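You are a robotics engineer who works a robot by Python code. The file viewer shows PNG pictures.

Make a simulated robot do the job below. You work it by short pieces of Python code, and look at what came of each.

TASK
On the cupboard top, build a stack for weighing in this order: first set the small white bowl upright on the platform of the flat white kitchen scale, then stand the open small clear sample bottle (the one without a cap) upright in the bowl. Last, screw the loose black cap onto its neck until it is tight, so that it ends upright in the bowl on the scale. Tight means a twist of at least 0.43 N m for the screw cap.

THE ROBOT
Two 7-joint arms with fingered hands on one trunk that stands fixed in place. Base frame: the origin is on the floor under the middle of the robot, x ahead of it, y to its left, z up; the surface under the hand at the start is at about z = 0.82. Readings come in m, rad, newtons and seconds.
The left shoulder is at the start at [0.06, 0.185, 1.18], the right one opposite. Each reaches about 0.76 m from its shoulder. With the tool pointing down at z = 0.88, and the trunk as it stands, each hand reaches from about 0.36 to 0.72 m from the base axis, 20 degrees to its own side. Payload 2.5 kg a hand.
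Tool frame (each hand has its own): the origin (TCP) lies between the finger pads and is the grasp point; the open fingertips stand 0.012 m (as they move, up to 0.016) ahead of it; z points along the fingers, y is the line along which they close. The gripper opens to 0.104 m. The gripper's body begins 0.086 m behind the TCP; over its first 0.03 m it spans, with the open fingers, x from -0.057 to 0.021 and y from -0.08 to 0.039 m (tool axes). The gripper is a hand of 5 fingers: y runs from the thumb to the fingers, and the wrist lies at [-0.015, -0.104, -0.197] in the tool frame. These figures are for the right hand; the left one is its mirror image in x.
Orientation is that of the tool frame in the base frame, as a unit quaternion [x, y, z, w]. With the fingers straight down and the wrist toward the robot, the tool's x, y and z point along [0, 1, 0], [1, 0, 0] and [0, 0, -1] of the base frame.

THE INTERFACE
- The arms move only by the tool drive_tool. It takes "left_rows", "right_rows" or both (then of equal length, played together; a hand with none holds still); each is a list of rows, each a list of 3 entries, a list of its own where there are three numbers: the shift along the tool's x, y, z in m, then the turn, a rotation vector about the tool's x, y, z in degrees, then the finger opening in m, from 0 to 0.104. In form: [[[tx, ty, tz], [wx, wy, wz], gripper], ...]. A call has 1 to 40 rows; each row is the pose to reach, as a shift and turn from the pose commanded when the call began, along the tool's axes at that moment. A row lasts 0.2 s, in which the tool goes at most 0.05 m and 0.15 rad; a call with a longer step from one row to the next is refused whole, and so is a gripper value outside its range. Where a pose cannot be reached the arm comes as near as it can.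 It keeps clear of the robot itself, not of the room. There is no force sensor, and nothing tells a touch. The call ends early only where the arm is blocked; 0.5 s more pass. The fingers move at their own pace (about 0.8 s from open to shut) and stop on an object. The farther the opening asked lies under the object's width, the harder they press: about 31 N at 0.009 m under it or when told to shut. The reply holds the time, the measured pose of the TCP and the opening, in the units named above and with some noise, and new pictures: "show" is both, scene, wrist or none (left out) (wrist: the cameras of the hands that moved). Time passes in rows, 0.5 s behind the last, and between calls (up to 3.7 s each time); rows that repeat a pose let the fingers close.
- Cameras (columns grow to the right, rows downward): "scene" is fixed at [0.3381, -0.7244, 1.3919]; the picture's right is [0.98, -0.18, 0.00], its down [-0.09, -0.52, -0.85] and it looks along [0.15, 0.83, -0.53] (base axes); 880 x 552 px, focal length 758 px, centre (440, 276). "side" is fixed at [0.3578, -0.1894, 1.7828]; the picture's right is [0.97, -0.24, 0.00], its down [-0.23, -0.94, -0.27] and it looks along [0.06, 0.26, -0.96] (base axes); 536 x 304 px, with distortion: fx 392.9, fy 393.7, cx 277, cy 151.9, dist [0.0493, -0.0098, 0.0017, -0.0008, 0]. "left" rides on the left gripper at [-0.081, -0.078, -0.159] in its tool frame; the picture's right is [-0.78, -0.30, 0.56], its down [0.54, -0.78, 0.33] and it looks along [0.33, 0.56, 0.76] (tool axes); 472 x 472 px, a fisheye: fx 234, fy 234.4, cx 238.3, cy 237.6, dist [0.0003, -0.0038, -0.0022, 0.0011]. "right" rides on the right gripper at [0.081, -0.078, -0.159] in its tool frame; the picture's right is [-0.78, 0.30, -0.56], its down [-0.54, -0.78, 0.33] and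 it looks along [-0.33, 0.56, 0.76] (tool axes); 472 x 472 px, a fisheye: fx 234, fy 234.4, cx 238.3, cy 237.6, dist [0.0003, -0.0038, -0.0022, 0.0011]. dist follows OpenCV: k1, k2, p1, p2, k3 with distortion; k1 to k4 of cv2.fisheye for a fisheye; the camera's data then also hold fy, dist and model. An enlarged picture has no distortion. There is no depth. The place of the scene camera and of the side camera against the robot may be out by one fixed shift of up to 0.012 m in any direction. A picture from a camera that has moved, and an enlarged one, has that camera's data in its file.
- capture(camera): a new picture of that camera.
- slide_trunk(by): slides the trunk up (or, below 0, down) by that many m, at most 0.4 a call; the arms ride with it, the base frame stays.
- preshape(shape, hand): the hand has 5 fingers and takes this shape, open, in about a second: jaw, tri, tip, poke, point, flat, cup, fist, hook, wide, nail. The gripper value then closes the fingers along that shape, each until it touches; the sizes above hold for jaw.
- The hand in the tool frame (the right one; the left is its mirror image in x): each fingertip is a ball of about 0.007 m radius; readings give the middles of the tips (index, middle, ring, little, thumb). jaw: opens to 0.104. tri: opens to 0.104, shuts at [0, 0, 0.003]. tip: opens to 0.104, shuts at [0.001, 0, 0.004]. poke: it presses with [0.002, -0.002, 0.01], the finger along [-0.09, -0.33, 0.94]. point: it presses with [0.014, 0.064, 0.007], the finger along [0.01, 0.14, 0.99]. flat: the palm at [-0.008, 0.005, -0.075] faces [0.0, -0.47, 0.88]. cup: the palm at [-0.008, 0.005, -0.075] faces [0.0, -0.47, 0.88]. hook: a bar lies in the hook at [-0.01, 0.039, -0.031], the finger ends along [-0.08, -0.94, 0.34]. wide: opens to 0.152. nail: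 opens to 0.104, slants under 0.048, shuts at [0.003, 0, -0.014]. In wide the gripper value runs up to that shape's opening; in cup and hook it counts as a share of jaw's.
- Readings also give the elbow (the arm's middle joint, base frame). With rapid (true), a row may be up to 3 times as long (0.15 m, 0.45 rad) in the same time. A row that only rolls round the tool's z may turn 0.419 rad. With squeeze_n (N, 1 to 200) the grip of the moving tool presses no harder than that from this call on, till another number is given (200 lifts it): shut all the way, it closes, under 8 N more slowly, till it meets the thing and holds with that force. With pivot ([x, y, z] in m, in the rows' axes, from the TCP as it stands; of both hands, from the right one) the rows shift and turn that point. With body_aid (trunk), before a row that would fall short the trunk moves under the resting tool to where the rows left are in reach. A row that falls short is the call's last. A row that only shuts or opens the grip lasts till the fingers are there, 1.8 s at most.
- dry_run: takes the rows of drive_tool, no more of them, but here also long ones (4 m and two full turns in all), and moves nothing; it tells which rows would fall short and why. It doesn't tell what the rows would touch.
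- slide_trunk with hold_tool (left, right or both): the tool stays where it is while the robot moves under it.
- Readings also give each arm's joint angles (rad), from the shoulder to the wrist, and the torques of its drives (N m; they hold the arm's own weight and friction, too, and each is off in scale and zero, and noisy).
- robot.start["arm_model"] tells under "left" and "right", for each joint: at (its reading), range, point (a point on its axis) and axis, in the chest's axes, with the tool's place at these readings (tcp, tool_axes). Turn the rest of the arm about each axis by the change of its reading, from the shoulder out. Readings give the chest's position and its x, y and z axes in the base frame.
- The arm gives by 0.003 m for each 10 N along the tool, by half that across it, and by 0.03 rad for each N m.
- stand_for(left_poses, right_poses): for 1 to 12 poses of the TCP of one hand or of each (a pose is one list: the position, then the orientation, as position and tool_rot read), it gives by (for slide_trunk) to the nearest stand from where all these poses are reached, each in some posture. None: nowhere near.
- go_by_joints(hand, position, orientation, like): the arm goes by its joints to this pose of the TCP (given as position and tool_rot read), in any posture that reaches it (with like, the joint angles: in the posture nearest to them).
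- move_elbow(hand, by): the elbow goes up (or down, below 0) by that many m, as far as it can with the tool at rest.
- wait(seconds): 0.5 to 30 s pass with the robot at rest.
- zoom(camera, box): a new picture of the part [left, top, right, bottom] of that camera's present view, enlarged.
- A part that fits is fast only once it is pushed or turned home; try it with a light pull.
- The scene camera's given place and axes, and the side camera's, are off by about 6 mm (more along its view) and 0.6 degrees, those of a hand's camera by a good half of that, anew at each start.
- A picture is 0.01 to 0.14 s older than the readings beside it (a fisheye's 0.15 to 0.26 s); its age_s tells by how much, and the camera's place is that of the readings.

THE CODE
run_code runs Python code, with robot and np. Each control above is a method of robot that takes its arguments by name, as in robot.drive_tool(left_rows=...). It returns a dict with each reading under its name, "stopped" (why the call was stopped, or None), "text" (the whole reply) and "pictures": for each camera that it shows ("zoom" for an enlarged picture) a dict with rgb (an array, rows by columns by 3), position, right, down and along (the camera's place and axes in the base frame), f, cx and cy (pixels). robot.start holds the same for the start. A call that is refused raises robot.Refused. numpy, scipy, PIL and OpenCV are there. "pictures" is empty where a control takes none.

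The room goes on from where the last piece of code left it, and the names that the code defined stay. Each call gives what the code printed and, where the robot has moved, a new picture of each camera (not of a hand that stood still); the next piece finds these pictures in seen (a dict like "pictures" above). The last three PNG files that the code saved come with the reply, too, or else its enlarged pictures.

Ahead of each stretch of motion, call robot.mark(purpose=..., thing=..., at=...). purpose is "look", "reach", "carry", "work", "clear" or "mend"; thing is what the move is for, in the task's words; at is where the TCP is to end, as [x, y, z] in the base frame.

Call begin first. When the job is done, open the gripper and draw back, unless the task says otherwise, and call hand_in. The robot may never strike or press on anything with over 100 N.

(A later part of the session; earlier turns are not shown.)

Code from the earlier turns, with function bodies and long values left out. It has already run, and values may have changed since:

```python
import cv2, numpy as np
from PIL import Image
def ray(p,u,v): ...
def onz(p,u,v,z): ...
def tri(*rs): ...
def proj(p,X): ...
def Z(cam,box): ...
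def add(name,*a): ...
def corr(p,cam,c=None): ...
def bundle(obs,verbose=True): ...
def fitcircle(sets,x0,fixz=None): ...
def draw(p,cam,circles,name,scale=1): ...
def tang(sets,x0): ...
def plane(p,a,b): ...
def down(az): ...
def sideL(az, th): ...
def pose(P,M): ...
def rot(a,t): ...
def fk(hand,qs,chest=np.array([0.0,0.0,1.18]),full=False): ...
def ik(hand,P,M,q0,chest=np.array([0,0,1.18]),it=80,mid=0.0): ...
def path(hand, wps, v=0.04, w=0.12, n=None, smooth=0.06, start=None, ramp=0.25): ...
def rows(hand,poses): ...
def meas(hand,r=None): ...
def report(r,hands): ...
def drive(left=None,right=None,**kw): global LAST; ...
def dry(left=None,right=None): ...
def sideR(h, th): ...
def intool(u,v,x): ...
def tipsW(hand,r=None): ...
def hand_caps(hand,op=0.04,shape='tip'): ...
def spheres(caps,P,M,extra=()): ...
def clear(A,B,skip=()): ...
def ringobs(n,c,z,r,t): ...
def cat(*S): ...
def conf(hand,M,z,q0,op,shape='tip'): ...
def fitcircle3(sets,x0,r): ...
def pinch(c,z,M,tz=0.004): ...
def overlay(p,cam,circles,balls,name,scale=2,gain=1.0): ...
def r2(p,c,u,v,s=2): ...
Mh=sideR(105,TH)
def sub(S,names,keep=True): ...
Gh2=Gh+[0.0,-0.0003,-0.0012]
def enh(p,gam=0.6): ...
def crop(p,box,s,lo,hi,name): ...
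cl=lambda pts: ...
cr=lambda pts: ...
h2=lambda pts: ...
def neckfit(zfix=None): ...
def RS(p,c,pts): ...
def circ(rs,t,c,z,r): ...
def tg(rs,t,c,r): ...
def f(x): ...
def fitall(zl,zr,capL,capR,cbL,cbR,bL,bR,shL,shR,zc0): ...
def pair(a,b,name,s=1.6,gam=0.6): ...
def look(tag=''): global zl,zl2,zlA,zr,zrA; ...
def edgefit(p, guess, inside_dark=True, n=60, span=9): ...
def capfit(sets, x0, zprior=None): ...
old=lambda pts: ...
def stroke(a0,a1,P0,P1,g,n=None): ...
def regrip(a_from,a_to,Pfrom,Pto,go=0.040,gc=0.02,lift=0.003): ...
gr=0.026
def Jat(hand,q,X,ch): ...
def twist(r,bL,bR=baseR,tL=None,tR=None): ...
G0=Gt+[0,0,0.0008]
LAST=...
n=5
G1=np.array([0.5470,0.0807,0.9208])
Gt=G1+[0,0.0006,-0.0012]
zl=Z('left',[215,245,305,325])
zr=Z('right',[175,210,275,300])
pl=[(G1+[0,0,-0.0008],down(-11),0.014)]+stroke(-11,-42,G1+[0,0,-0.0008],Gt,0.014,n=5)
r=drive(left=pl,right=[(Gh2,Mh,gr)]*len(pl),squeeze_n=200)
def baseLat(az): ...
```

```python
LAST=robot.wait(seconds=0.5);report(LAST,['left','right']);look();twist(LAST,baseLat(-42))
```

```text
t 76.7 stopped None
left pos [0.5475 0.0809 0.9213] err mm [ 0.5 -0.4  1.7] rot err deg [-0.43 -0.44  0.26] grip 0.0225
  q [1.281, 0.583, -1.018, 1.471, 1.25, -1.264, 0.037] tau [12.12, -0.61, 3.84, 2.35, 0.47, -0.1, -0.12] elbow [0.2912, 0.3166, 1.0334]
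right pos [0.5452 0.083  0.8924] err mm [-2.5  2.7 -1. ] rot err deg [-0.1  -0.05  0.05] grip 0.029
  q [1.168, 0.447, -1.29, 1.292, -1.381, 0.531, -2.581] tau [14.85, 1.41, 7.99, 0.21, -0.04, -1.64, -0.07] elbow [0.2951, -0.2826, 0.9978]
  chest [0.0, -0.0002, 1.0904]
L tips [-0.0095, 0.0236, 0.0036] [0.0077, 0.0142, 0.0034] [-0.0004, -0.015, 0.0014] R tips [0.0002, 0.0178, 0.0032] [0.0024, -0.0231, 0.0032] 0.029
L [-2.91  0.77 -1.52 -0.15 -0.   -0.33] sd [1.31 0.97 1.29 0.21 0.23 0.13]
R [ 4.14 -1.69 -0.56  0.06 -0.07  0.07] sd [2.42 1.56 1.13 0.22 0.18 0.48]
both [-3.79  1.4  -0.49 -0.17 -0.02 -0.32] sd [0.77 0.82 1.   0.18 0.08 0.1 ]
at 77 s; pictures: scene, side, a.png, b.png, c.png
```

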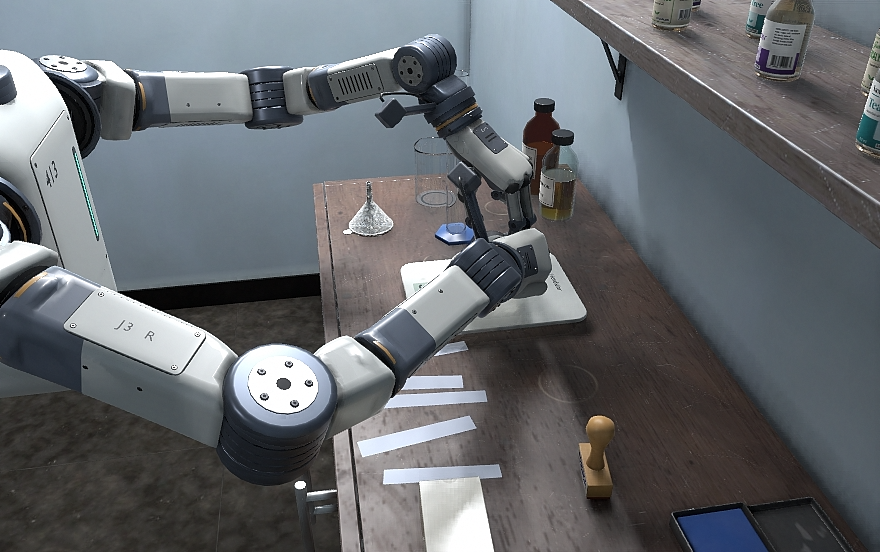

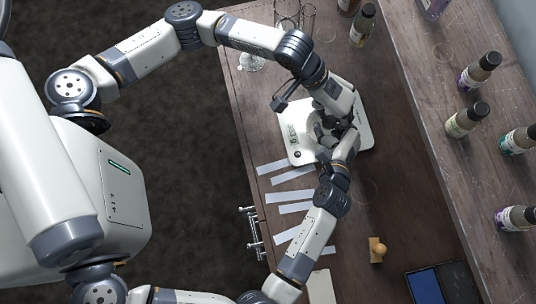

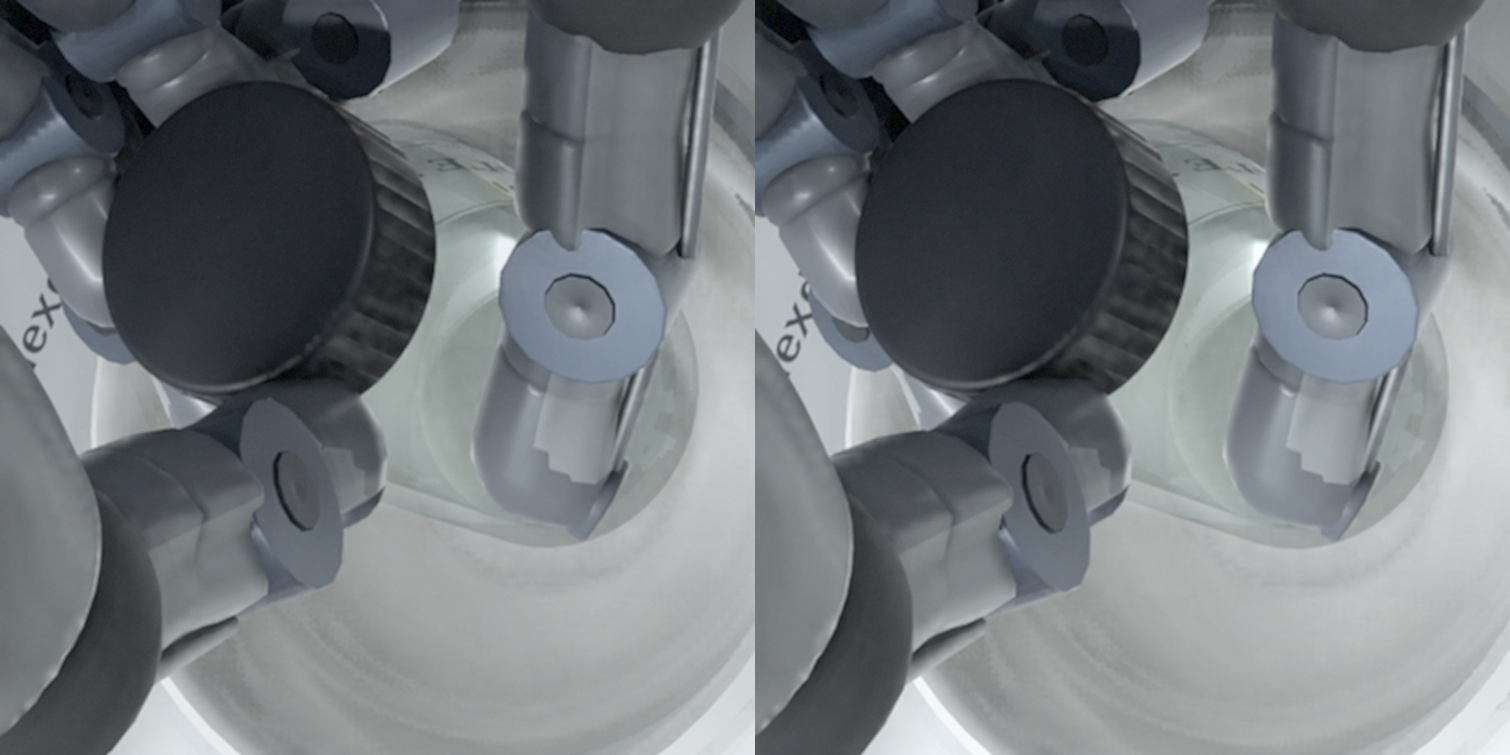

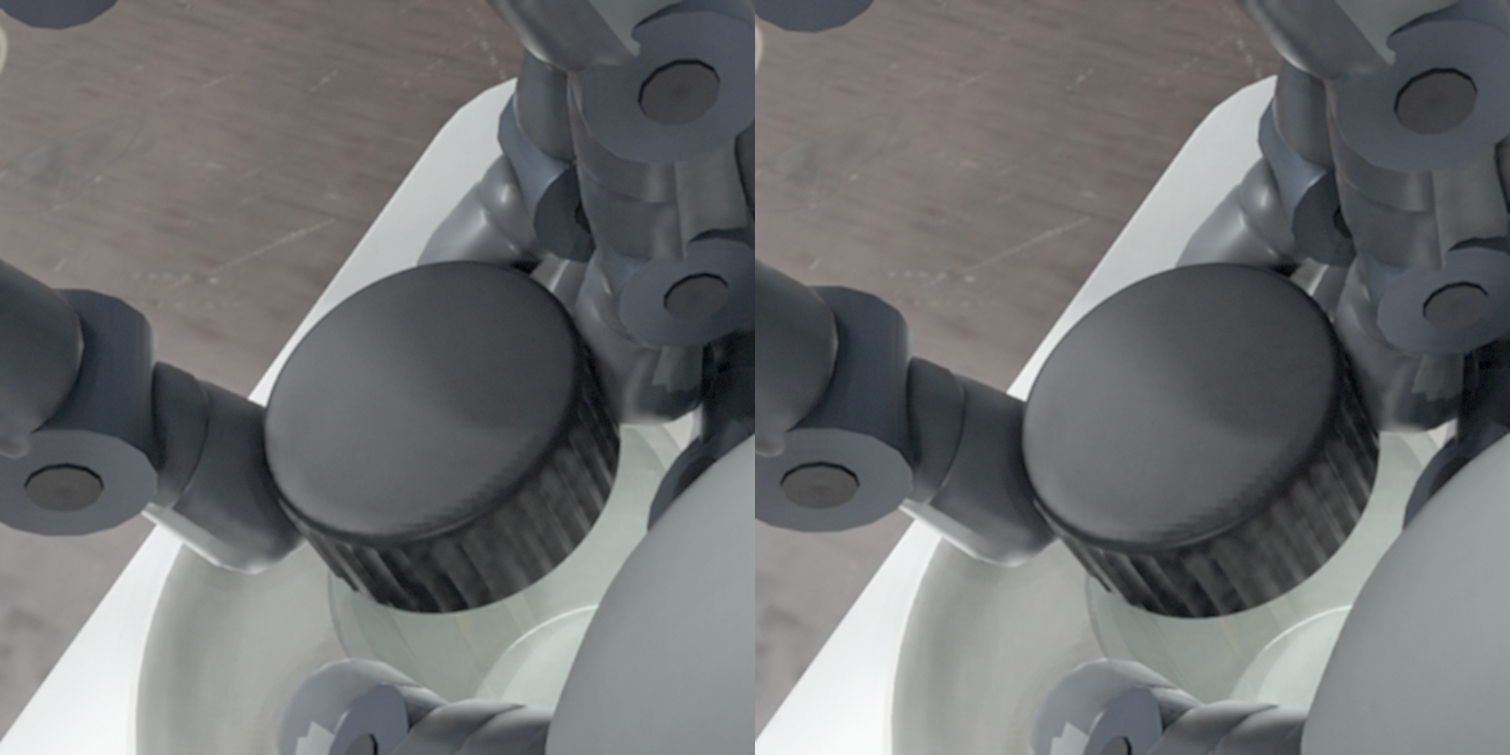

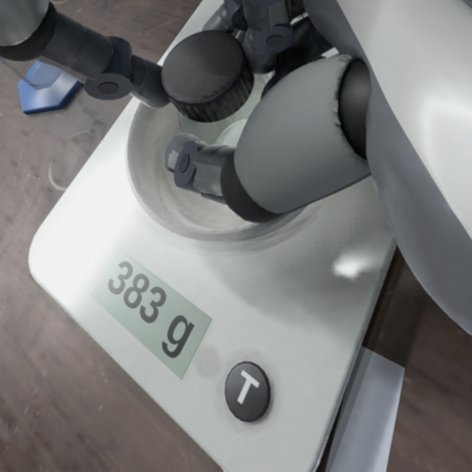

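```python
zsd=Z('side',[305,104,355,144]);Image.fromarray(cv2.resize(enh(zsd,0.7)['rgb'],None,fx=2.5,fy=2.5,interpolation=cv2.INTER_CUBIC)).save('c.png')
zx=Z('left',[245,245,305,300]);Image.fromarray(cv2.resize(enh(zx,0.8)['rgb'],None,fx=2,fy=2,interpolation=cv2.INTER_CUBIC)).save('a.png')
zy=Z('right',[180,200,310,340]);Image.fromarray(cv2.resize(enh(zy,0.6)['rgb'],None,fx=2,fy=2,interpolation=cv2.INTER_CUBIC)).save('b.png')
```

```text
at 77 s; pictures: c.png, a.png, b.png
```

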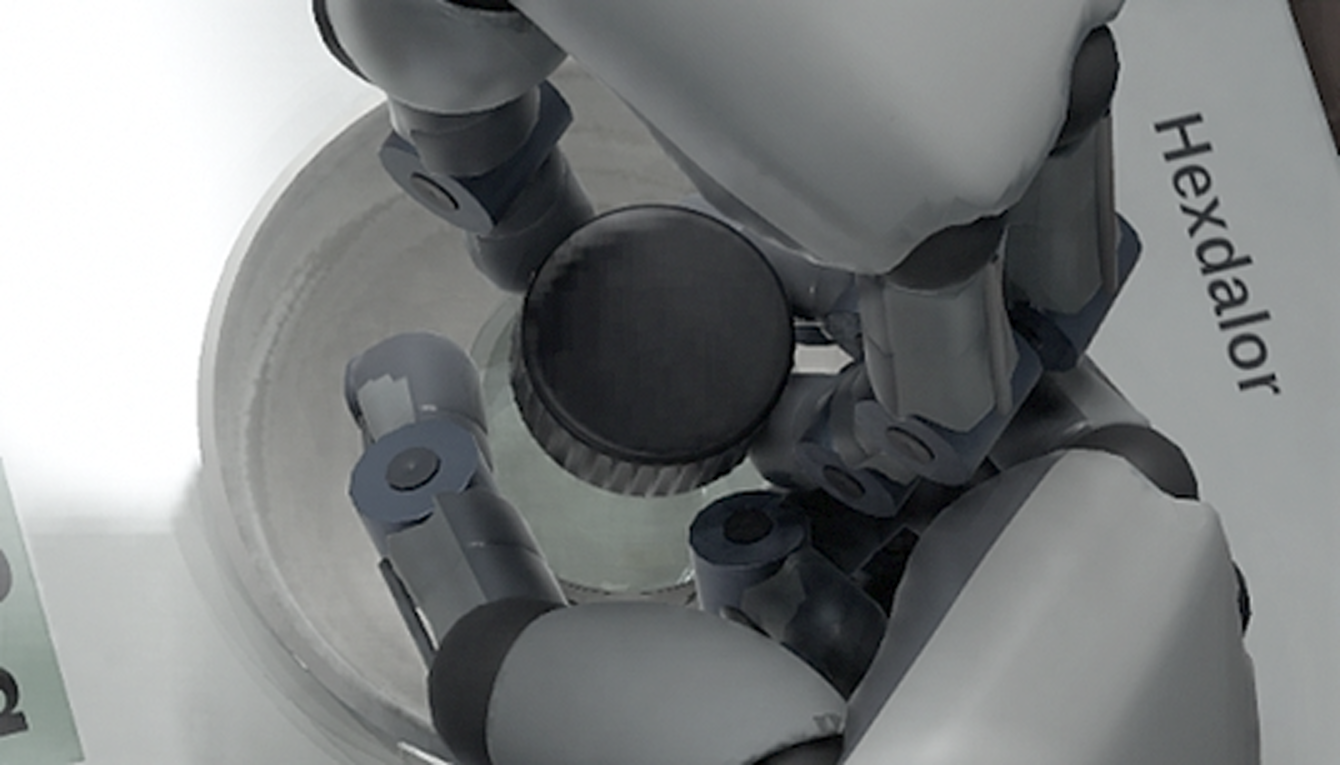

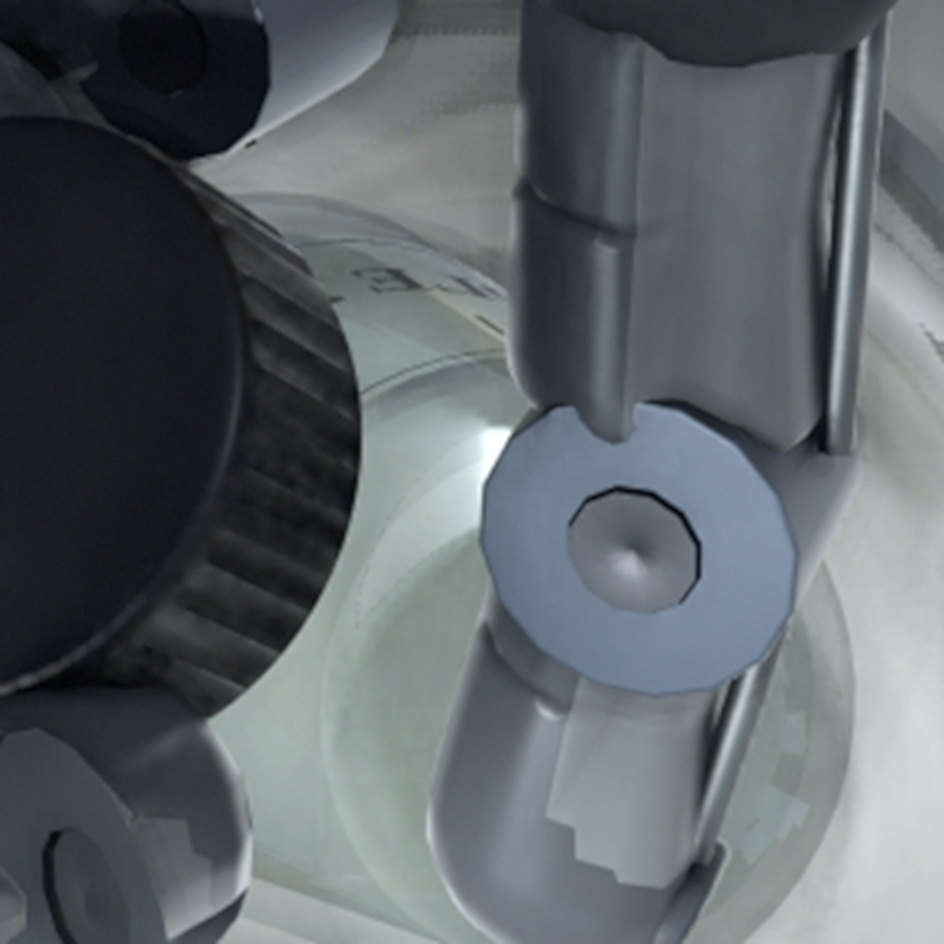

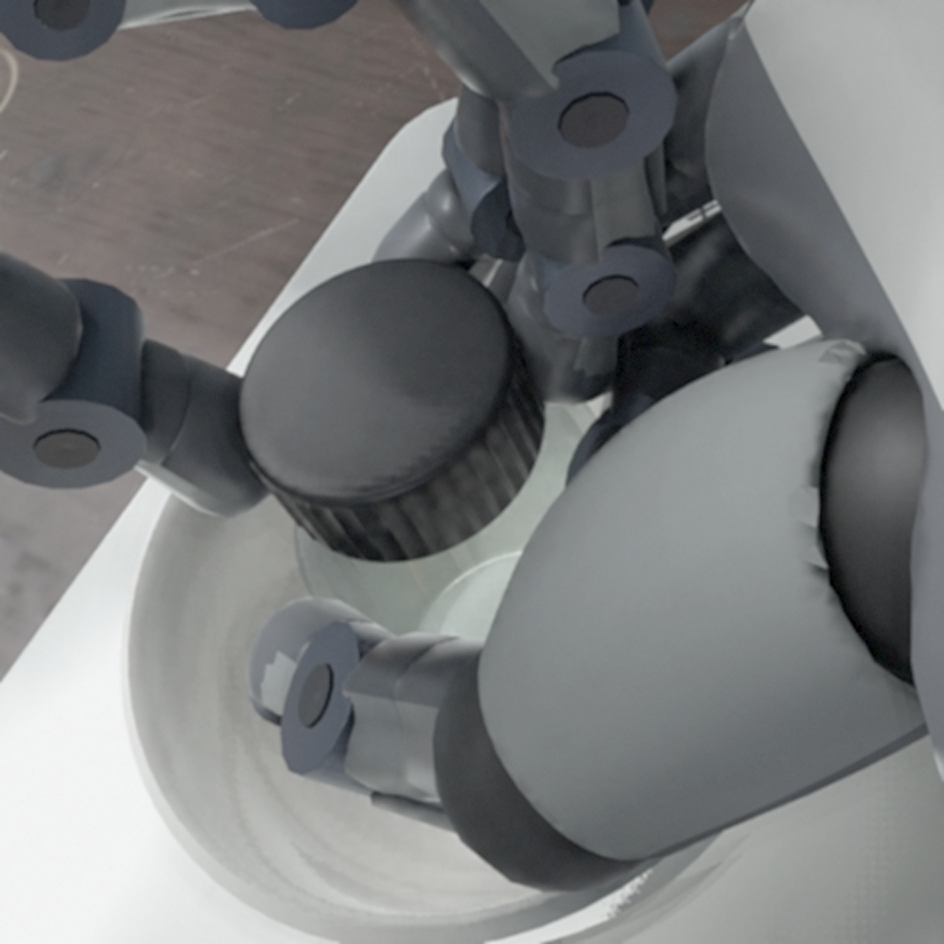

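```python
G0=Gt.copy();G1=np.array([0.5468,0.0815,0.9203])
robot.mark(purpose='mend',thing='loose black cap',at=G1.tolist())
pl=stroke(-42,-22,G0,G1,0.014,n=4)+[(G1,down(-22),0.014)]*2
r=drive(left=pl,right=[(Gh2,Mh,gr)]*len(pl),squeeze_n=21);look();twist(LAST,baseLat(-22))
zsd=Z('side',[305,104,355,144]);Image.fromarray(cv2.resize(enh(zsd,0.7)['rgb'],None,fx=2.5,fy=2.5,interpolation=cv2.INTER_CUBIC)).save('c.png')
```

```text
t 78.1 stopped None
left pos [0.5466 0.0793 0.9213] err mm [-0.2 -2.2  1. ] rot err deg [-0.6  -0.54 -0.59] grip 0.0224
  q [1.297, 0.585, -1.082, 1.599, 1.023, -1.325, 0.511] tau [13.28, 0.93, 4.35, 0.31, -0.42, -0.14, -0.01] elbow [0.2876, 0.3181, 1.0374]
right pos [0.5438 0.085  0.894 ] err mm [-3.9  4.7  0.6] rot err deg [-0.33  0.05  0.68] grip 0.0298
  q [1.168, 0.44, -1.285, 1.281, -1.368, 0.545, -2.599] tau [14.27, 2.24, 7.8, 0.12, 0.02, -1.35, -0.1] elbow [0.294, -0.2872, 0.9951]
  chest [0.0003, 0.0002, 1.0925]
L tips [-0.0092, 0.0222, 0.0043] [0.0079, 0.0144, 0.0031] [0.0045, -0.0148, 0.0019] R tips [0.0012, 0.0182, 0.0031] [0.0012, -0.0229, 0.0027] 0.0298
L [-0.34  3.12 -1.01 -0.17  0.16 -0.05] sd [1.34 0.98 1.32 0.21 0.23 0.13]
R [ 2.51 -4.06 -0.58  0.11 -0.03  0.1 ] sd [2.39 1.55 1.13 0.22 0.18 0.47]
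both [-1.38  3.81 -0.18 -0.25  0.09 -0.07] sd [0.82 0.82 1.02 0.18 0.08 0.11]
at 78 s; pictures: scene, left, side, a.png, b.png, c.png
```

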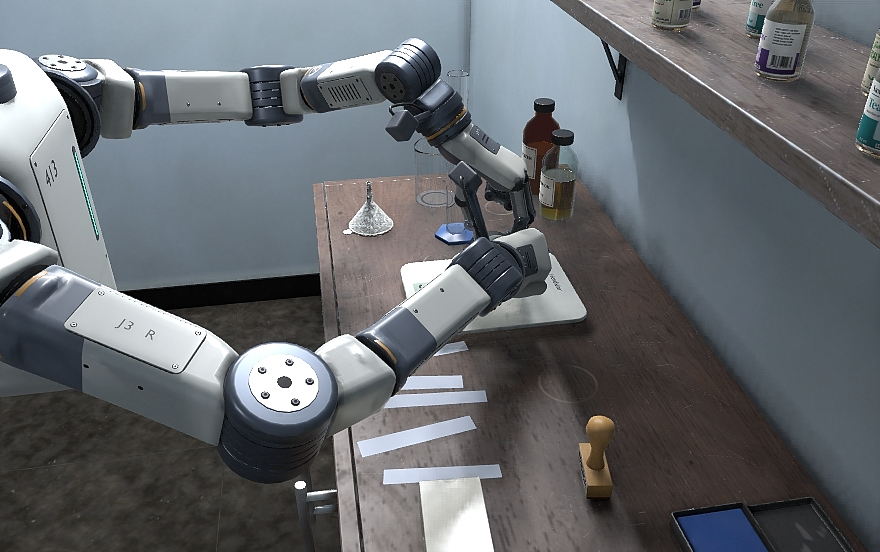

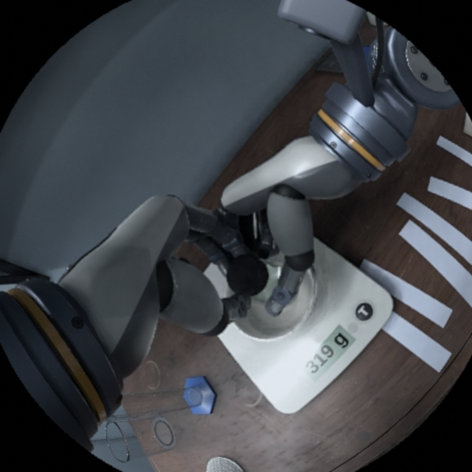

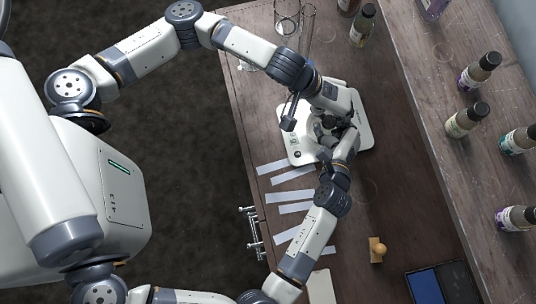

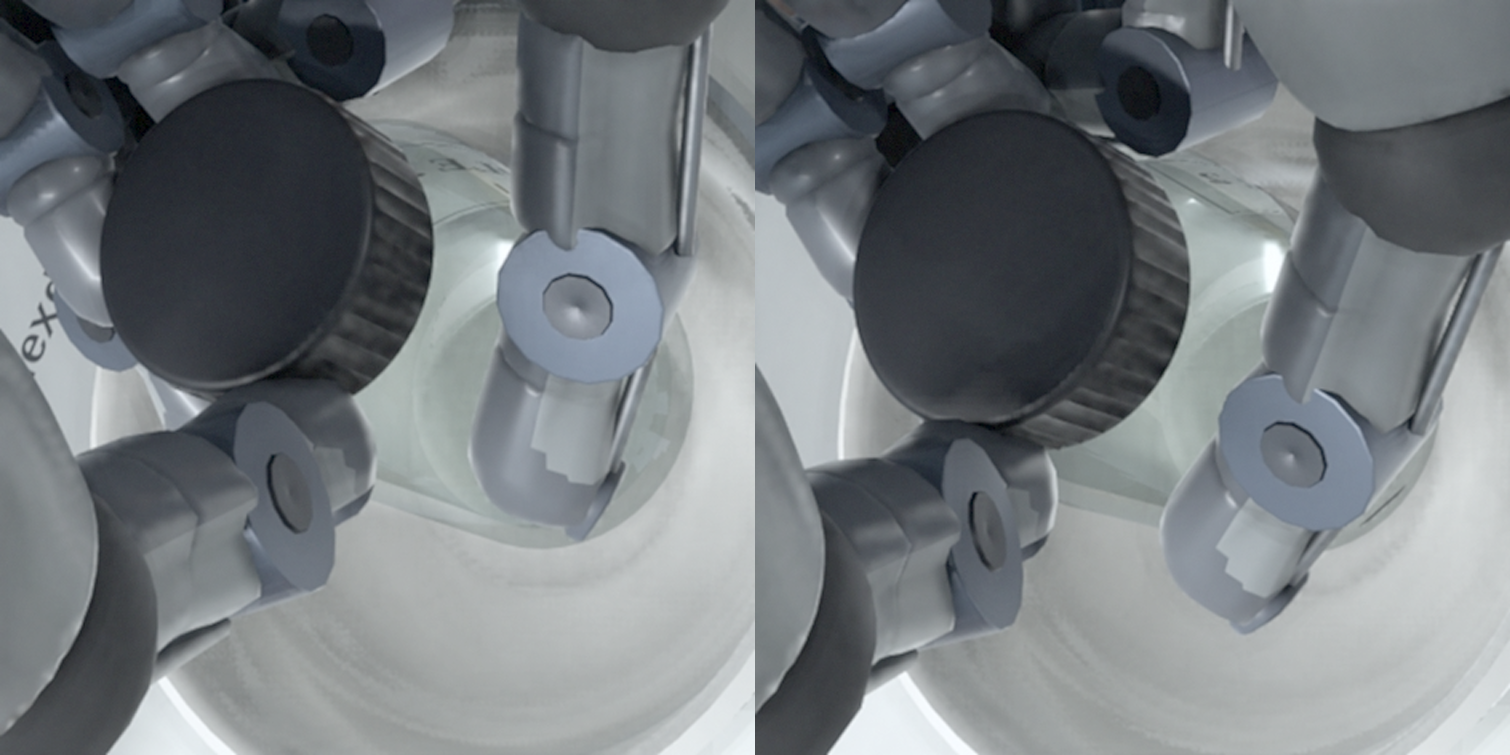

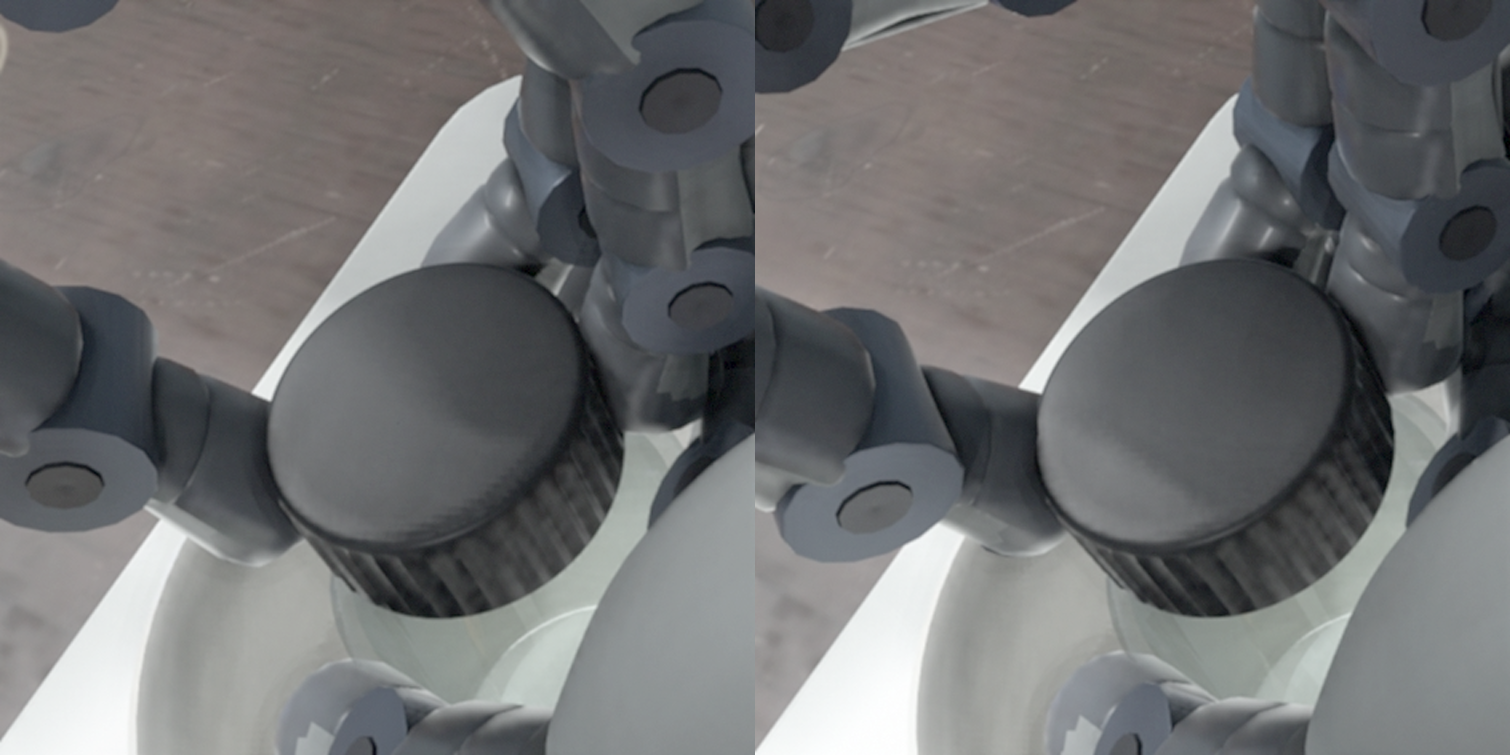

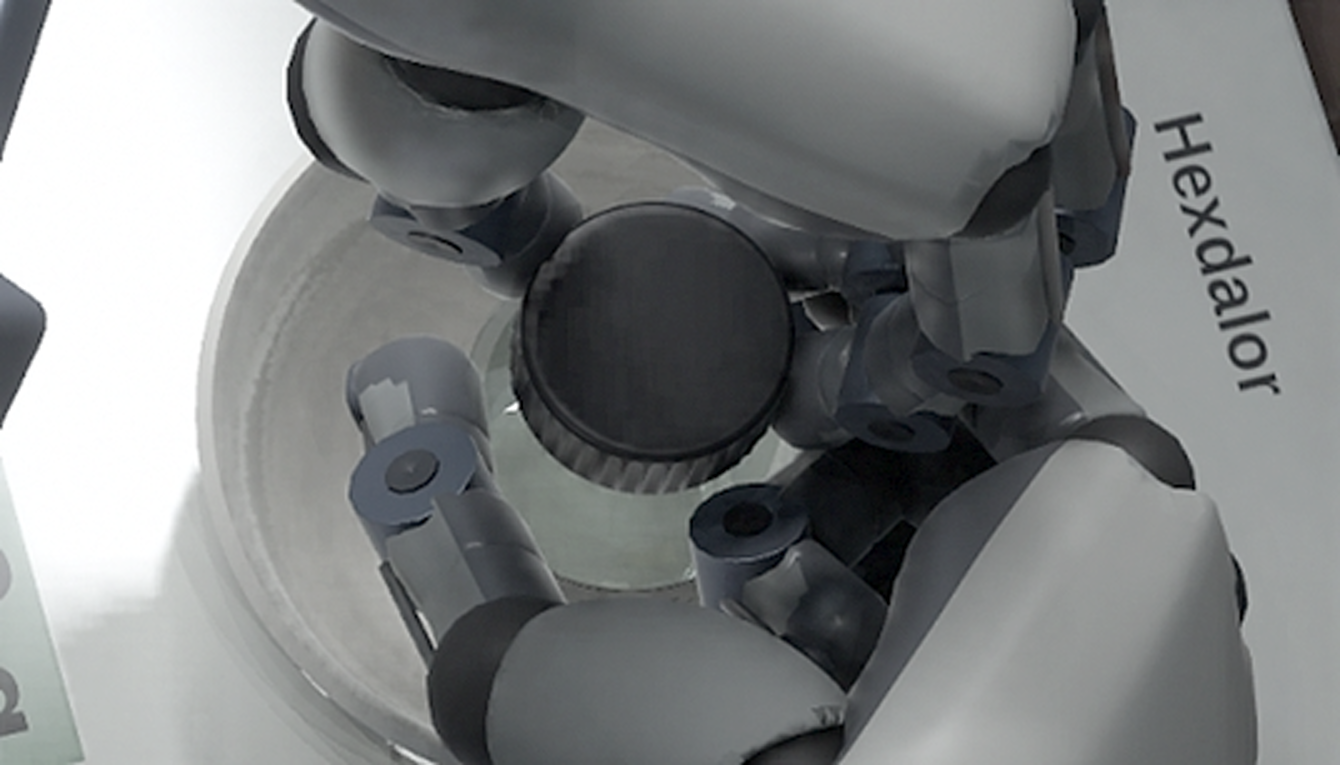

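```python
robot.mark(purpose='mend',thing='open small clear sample bottle',at=Gh2.tolist())
r=drive(right=[(Gh2,Mh,0.056)]*2);report(r,['left']);look()
zsd=Z('side',[305,104,355,144]);Image.fromarray(cv2.resize(enh(zsd,0.7)['rgb'],None,fx=2.5,fy=2.5,interpolation=cv2.INTER_CUBIC)).save('c.png')
```

```text
t 79.9 stopped None
right pos [0.5474 0.0792 0.894 ] err mm [-0.3 -1.1  0.6] rot err deg [-0.03 -0.03 -0.13] grip 0.0554
  q [1.168, 0.447, -1.279, 1.278, -1.367, 0.543, -2.601] tau [13.13, -2.74, 5.51, 2.94, 0.28, -0.53, -0.07] elbow [0.2939, -0.286, 0.9971]
  chest [0.0002, 0.0002, 1.0925]
t 79.9 stopped None
left pos [0.5467 0.0825 0.9211] err mm [-0.1  1.   0.8] rot err deg [-0.13 -0.22 -0.17] grip 0.0231
  q [1.297, 0.586, -1.082, 1.597, 1.021, -1.333, 0.515] tau [14.9, -1.75, 4.58, 2.17, -0.23, 0.91, 0.17] elbow [0.2892, 0.3195, 1.0373]
  chest [0.0002, 0.0002, 1.0925]
L tips [-0.0065, 0.0231, 0.0031] [0.0089, 0.0112, 0.0018] [0.0004, -0.0156, 0.0023] R tips [0.0005, 0.0352, 0.0041] [0.0005, -0.0363, 0.0025] 0.0554
at 80 s; pictures: scene, right, left, side, a.png, b.png, c.png
```

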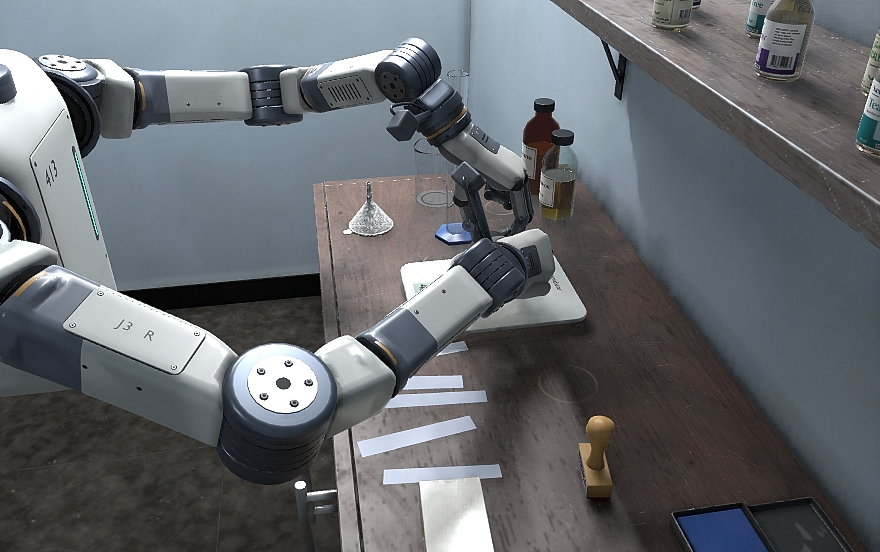

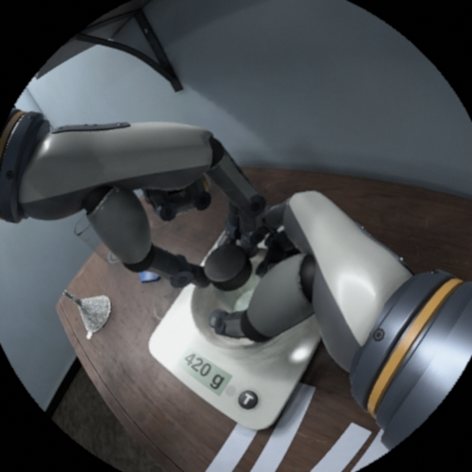

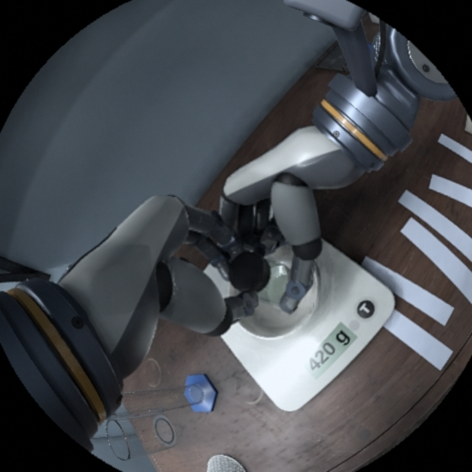

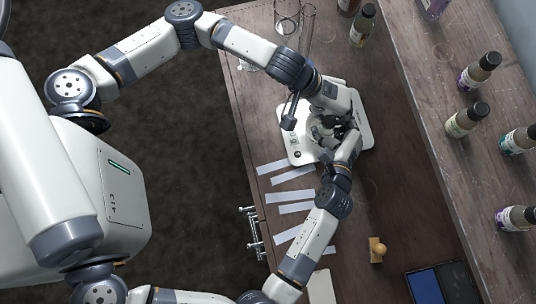

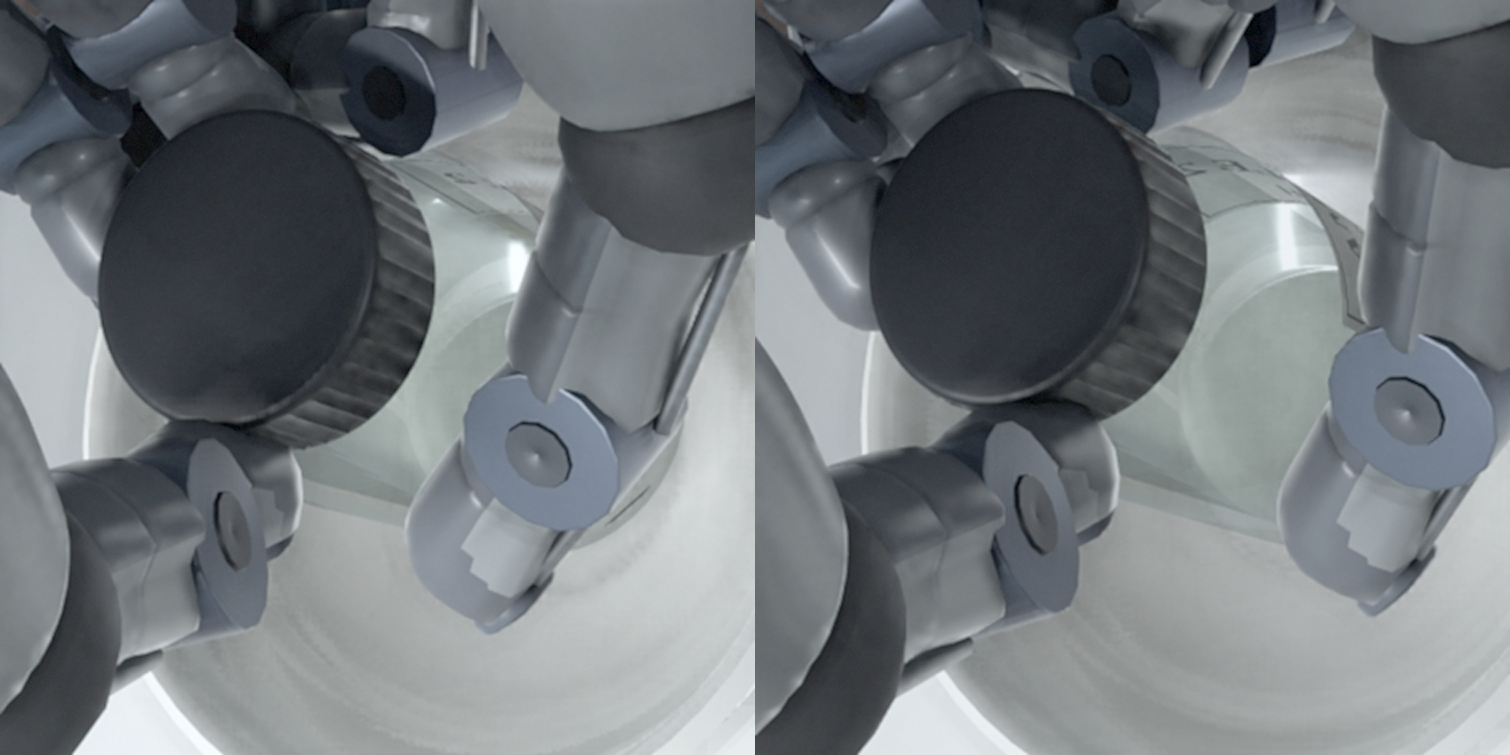

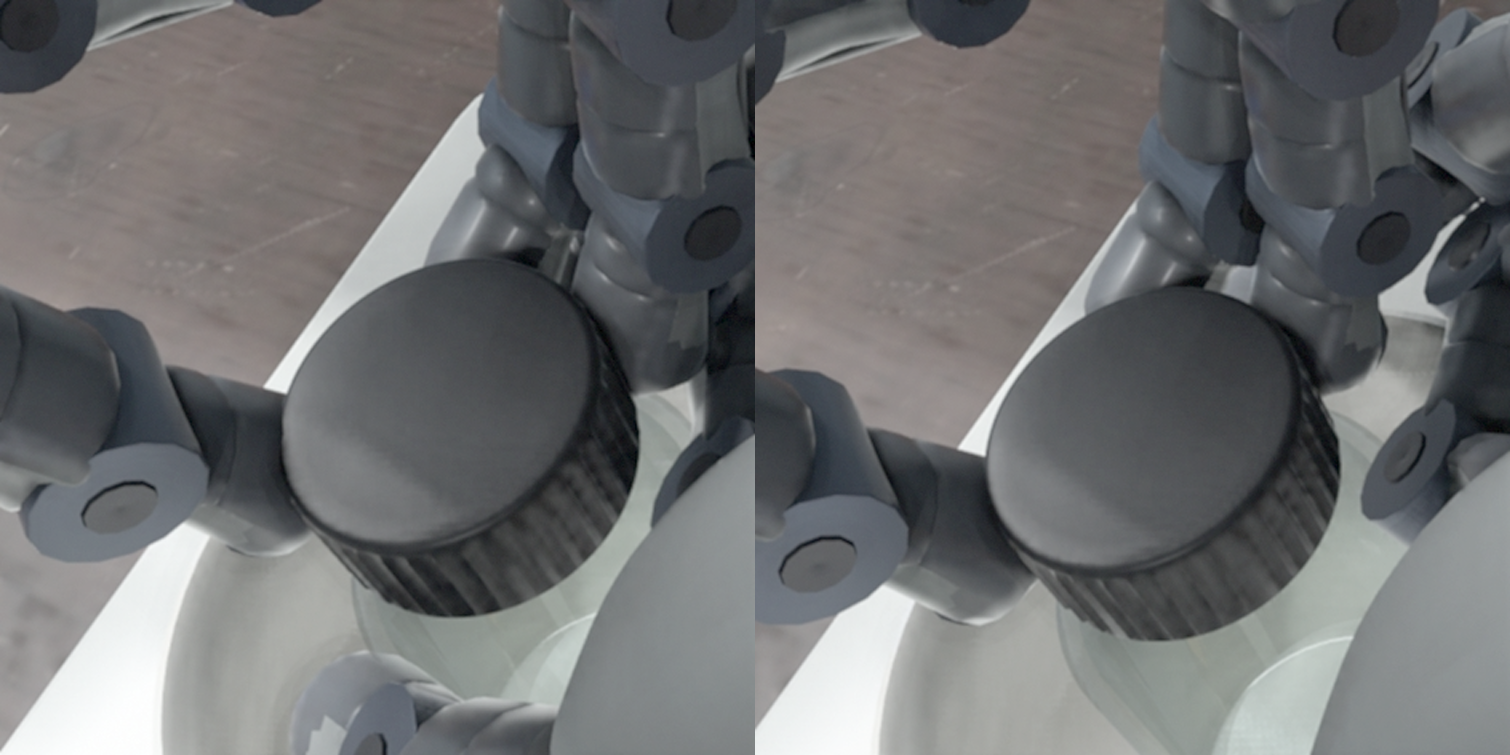

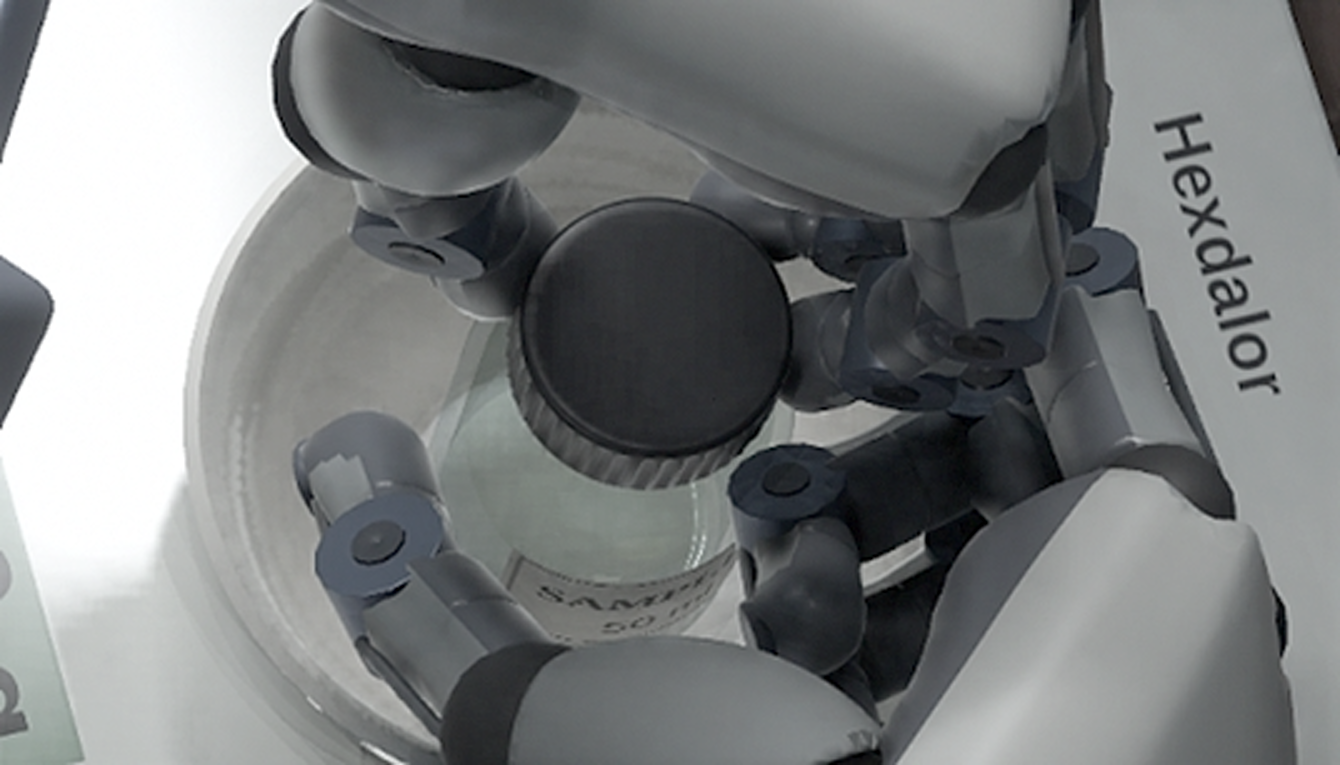

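```python
h25=lambda pts:[((u+.5)/2.5-.5,(v+.5)/2.5-.5) for u,v in pts]
print('cap side',fitcircle([('side',zsd,h25([(524,330),(560,235),(655,198),(750,232),(791,325),(755,420),(655,457),(562,420)]))],[0.545,0.075,0.925,0.016],fixz=0.9248))
print('rim side',fitcircle([('side',zsd,h25([(184,400),(200,290),(250,205),(300,160),(200,520),(260,640)]))],[0.545,0.075,0.925,0.05],fixz=0.8807))
h16=lambda pts:[((u-755+.5)/1.6-.5,(v+.5)/1.6-.5) for u,v in pts]
print('cap left',fitcircle([('left',zl,h16([(871,260),(895,175),(950,110),(1020,88),(1095,110),(1147,220),(1120,315),(1060,380),(985,405),(915,380),(880,325)]))],[0.545,0.075,0.925,0.016],fixz=0.9248))
print('cap right',fitcircle([('right',zr,h16([(987,465),(1015,385),(1090,315),(1190,286),(1270,315),(1300,385),(1260,480),(1180,550),(1090,570),(1015,535)]))],[0.545,0.075,0.925,0.016],fixz=0.9248))
print('cap both',fitcircle([('left',zl,h16([(871,260),(895,175),(950,110),(1020,88),(1095,110),(1147,220),(1120,315),(1060,380),(985,405),(915,380),(880,325)])),('side',zsd,h25([(524,330),(560,235),(655,198),(750,232),(791,325),(755,420),(655,457),(562,420)]))],[0.545,0.075,0.925,0.016]))
# the same fit for the cap as it was held centred at 45.8 s (TCP read 0.5462, 0.0802)
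print('cap side earlier',fitcircle([('side',zsd,h25([(535,235),(665,105),(760,140),(801,235),(760,325),(665,358),(570,320)]))],[0.545,0.075,0.925,0.016],fixz=0.9375))
print('body side',tang([('side',zsd,h25([(440,420),(465,335),(720,600),(735,560)])),('left',zl,h16([(1130,500),(1270,540),(1290,180),(1350,230)]))],[0.545,0.076,0.021]))
```

```text
cap side (array([0.5459, 0.073 , 0.925 , 0.0164]), np.float64(0.00025))
rim side (array([0.5406, 0.0777, 0.925 , 0.0481]), np.float64(0.00038))
cap left (array([0.5463, 0.074 , 0.925 , 0.0165]), np.float64(0.00016))
cap right (array([0.5475, 0.072 , 0.925 , 0.0165]), np.float64(0.00017))
cap both (array([0.5458, 0.0734, 0.9253, 0.0165]), np.float64(0.00042))
cap side earlier (array([0.5475, 0.0803, 0.925 , 0.016 ]), np.float64(0.0002))
body side (array([0.5463, 0.0753, 0.021 ]), array([-0.0001, -0.    ,  0.0001, -0.0002, -0.0003,  0.0004,  0.0008,
       -0.0007]))
at 80 s; pictures: none, as the robot has not moved
```

```python
Gh3=Gh2+[-0.0005,-0.0075,0.0]
G0=G1.copy();G1=np.array([0.5458,0.0760,0.9215])
robot.mark(purpose='mend',thing='loose black cap',at=G1.tolist())
pl=[(G0,down(-22),0.046),(G0+(G1-G0)*0.4,down(-17),0.046),(G1,down(-12),0.046),(G1,down(-12),0.046)]
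pr=[(Gh2,Mh,0.056),(Gh2+(Gh3-Gh2)*0.5,Mh,0.056),(Gh3,Mh,0.056),(Gh3,Mh,0.056)]
r=drive(left=pl,right=pr);look()
zsd=Z('side',[305,104,355,144]);Image.fromarray(cv2.resize(enh(zsd,0.7)['rgb'],None,fx=2.5,fy=2.5,interpolation=cv2.INTER_CUBIC)).save('c.png')
```

```text
t 81.7 stopped None
left pos [0.5465 0.0751 0.9206] err mm [ 0.7 -0.9 -0.9] rot err deg [-0.36 -0.29 -0.18] grip 0.0468
  q [1.307, 0.541, -1.103, 1.627, 0.908, -1.422, 0.74] tau [14.79, -0.82, 4.41, 1.42, -0.5, 0.55, -0.05] elbow [0.2949, 0.3074, 1.0377]
right pos [0.5458 0.0734 0.8946] err mm [-1.4  0.6  1.2] rot err deg [-0.07 -0.01 -0.01] grip 0.0576
  q [1.161, 0.464, -1.271, 1.29, -1.356, 0.552, -2.615] tau [14.6, -0.61, 7.38, 1.94, 0.28, -1.05, -0.07] elbow [0.2861, -0.2888, 0.9972]
  chest [0.0004, 0.0002, 1.0925]
L tips [-0.0089, 0.0298, 0.0044] [0.0089, 0.0299, 0.0031] [0.0004, -0.0305, 0.0031] R tips [0.0005, 0.0352, 0.0041] [0.0005, -0.0363, 0.0025] 0.0576
at 82 s; pictures: scene, right, left, side, a.png, b.png, c.png
```

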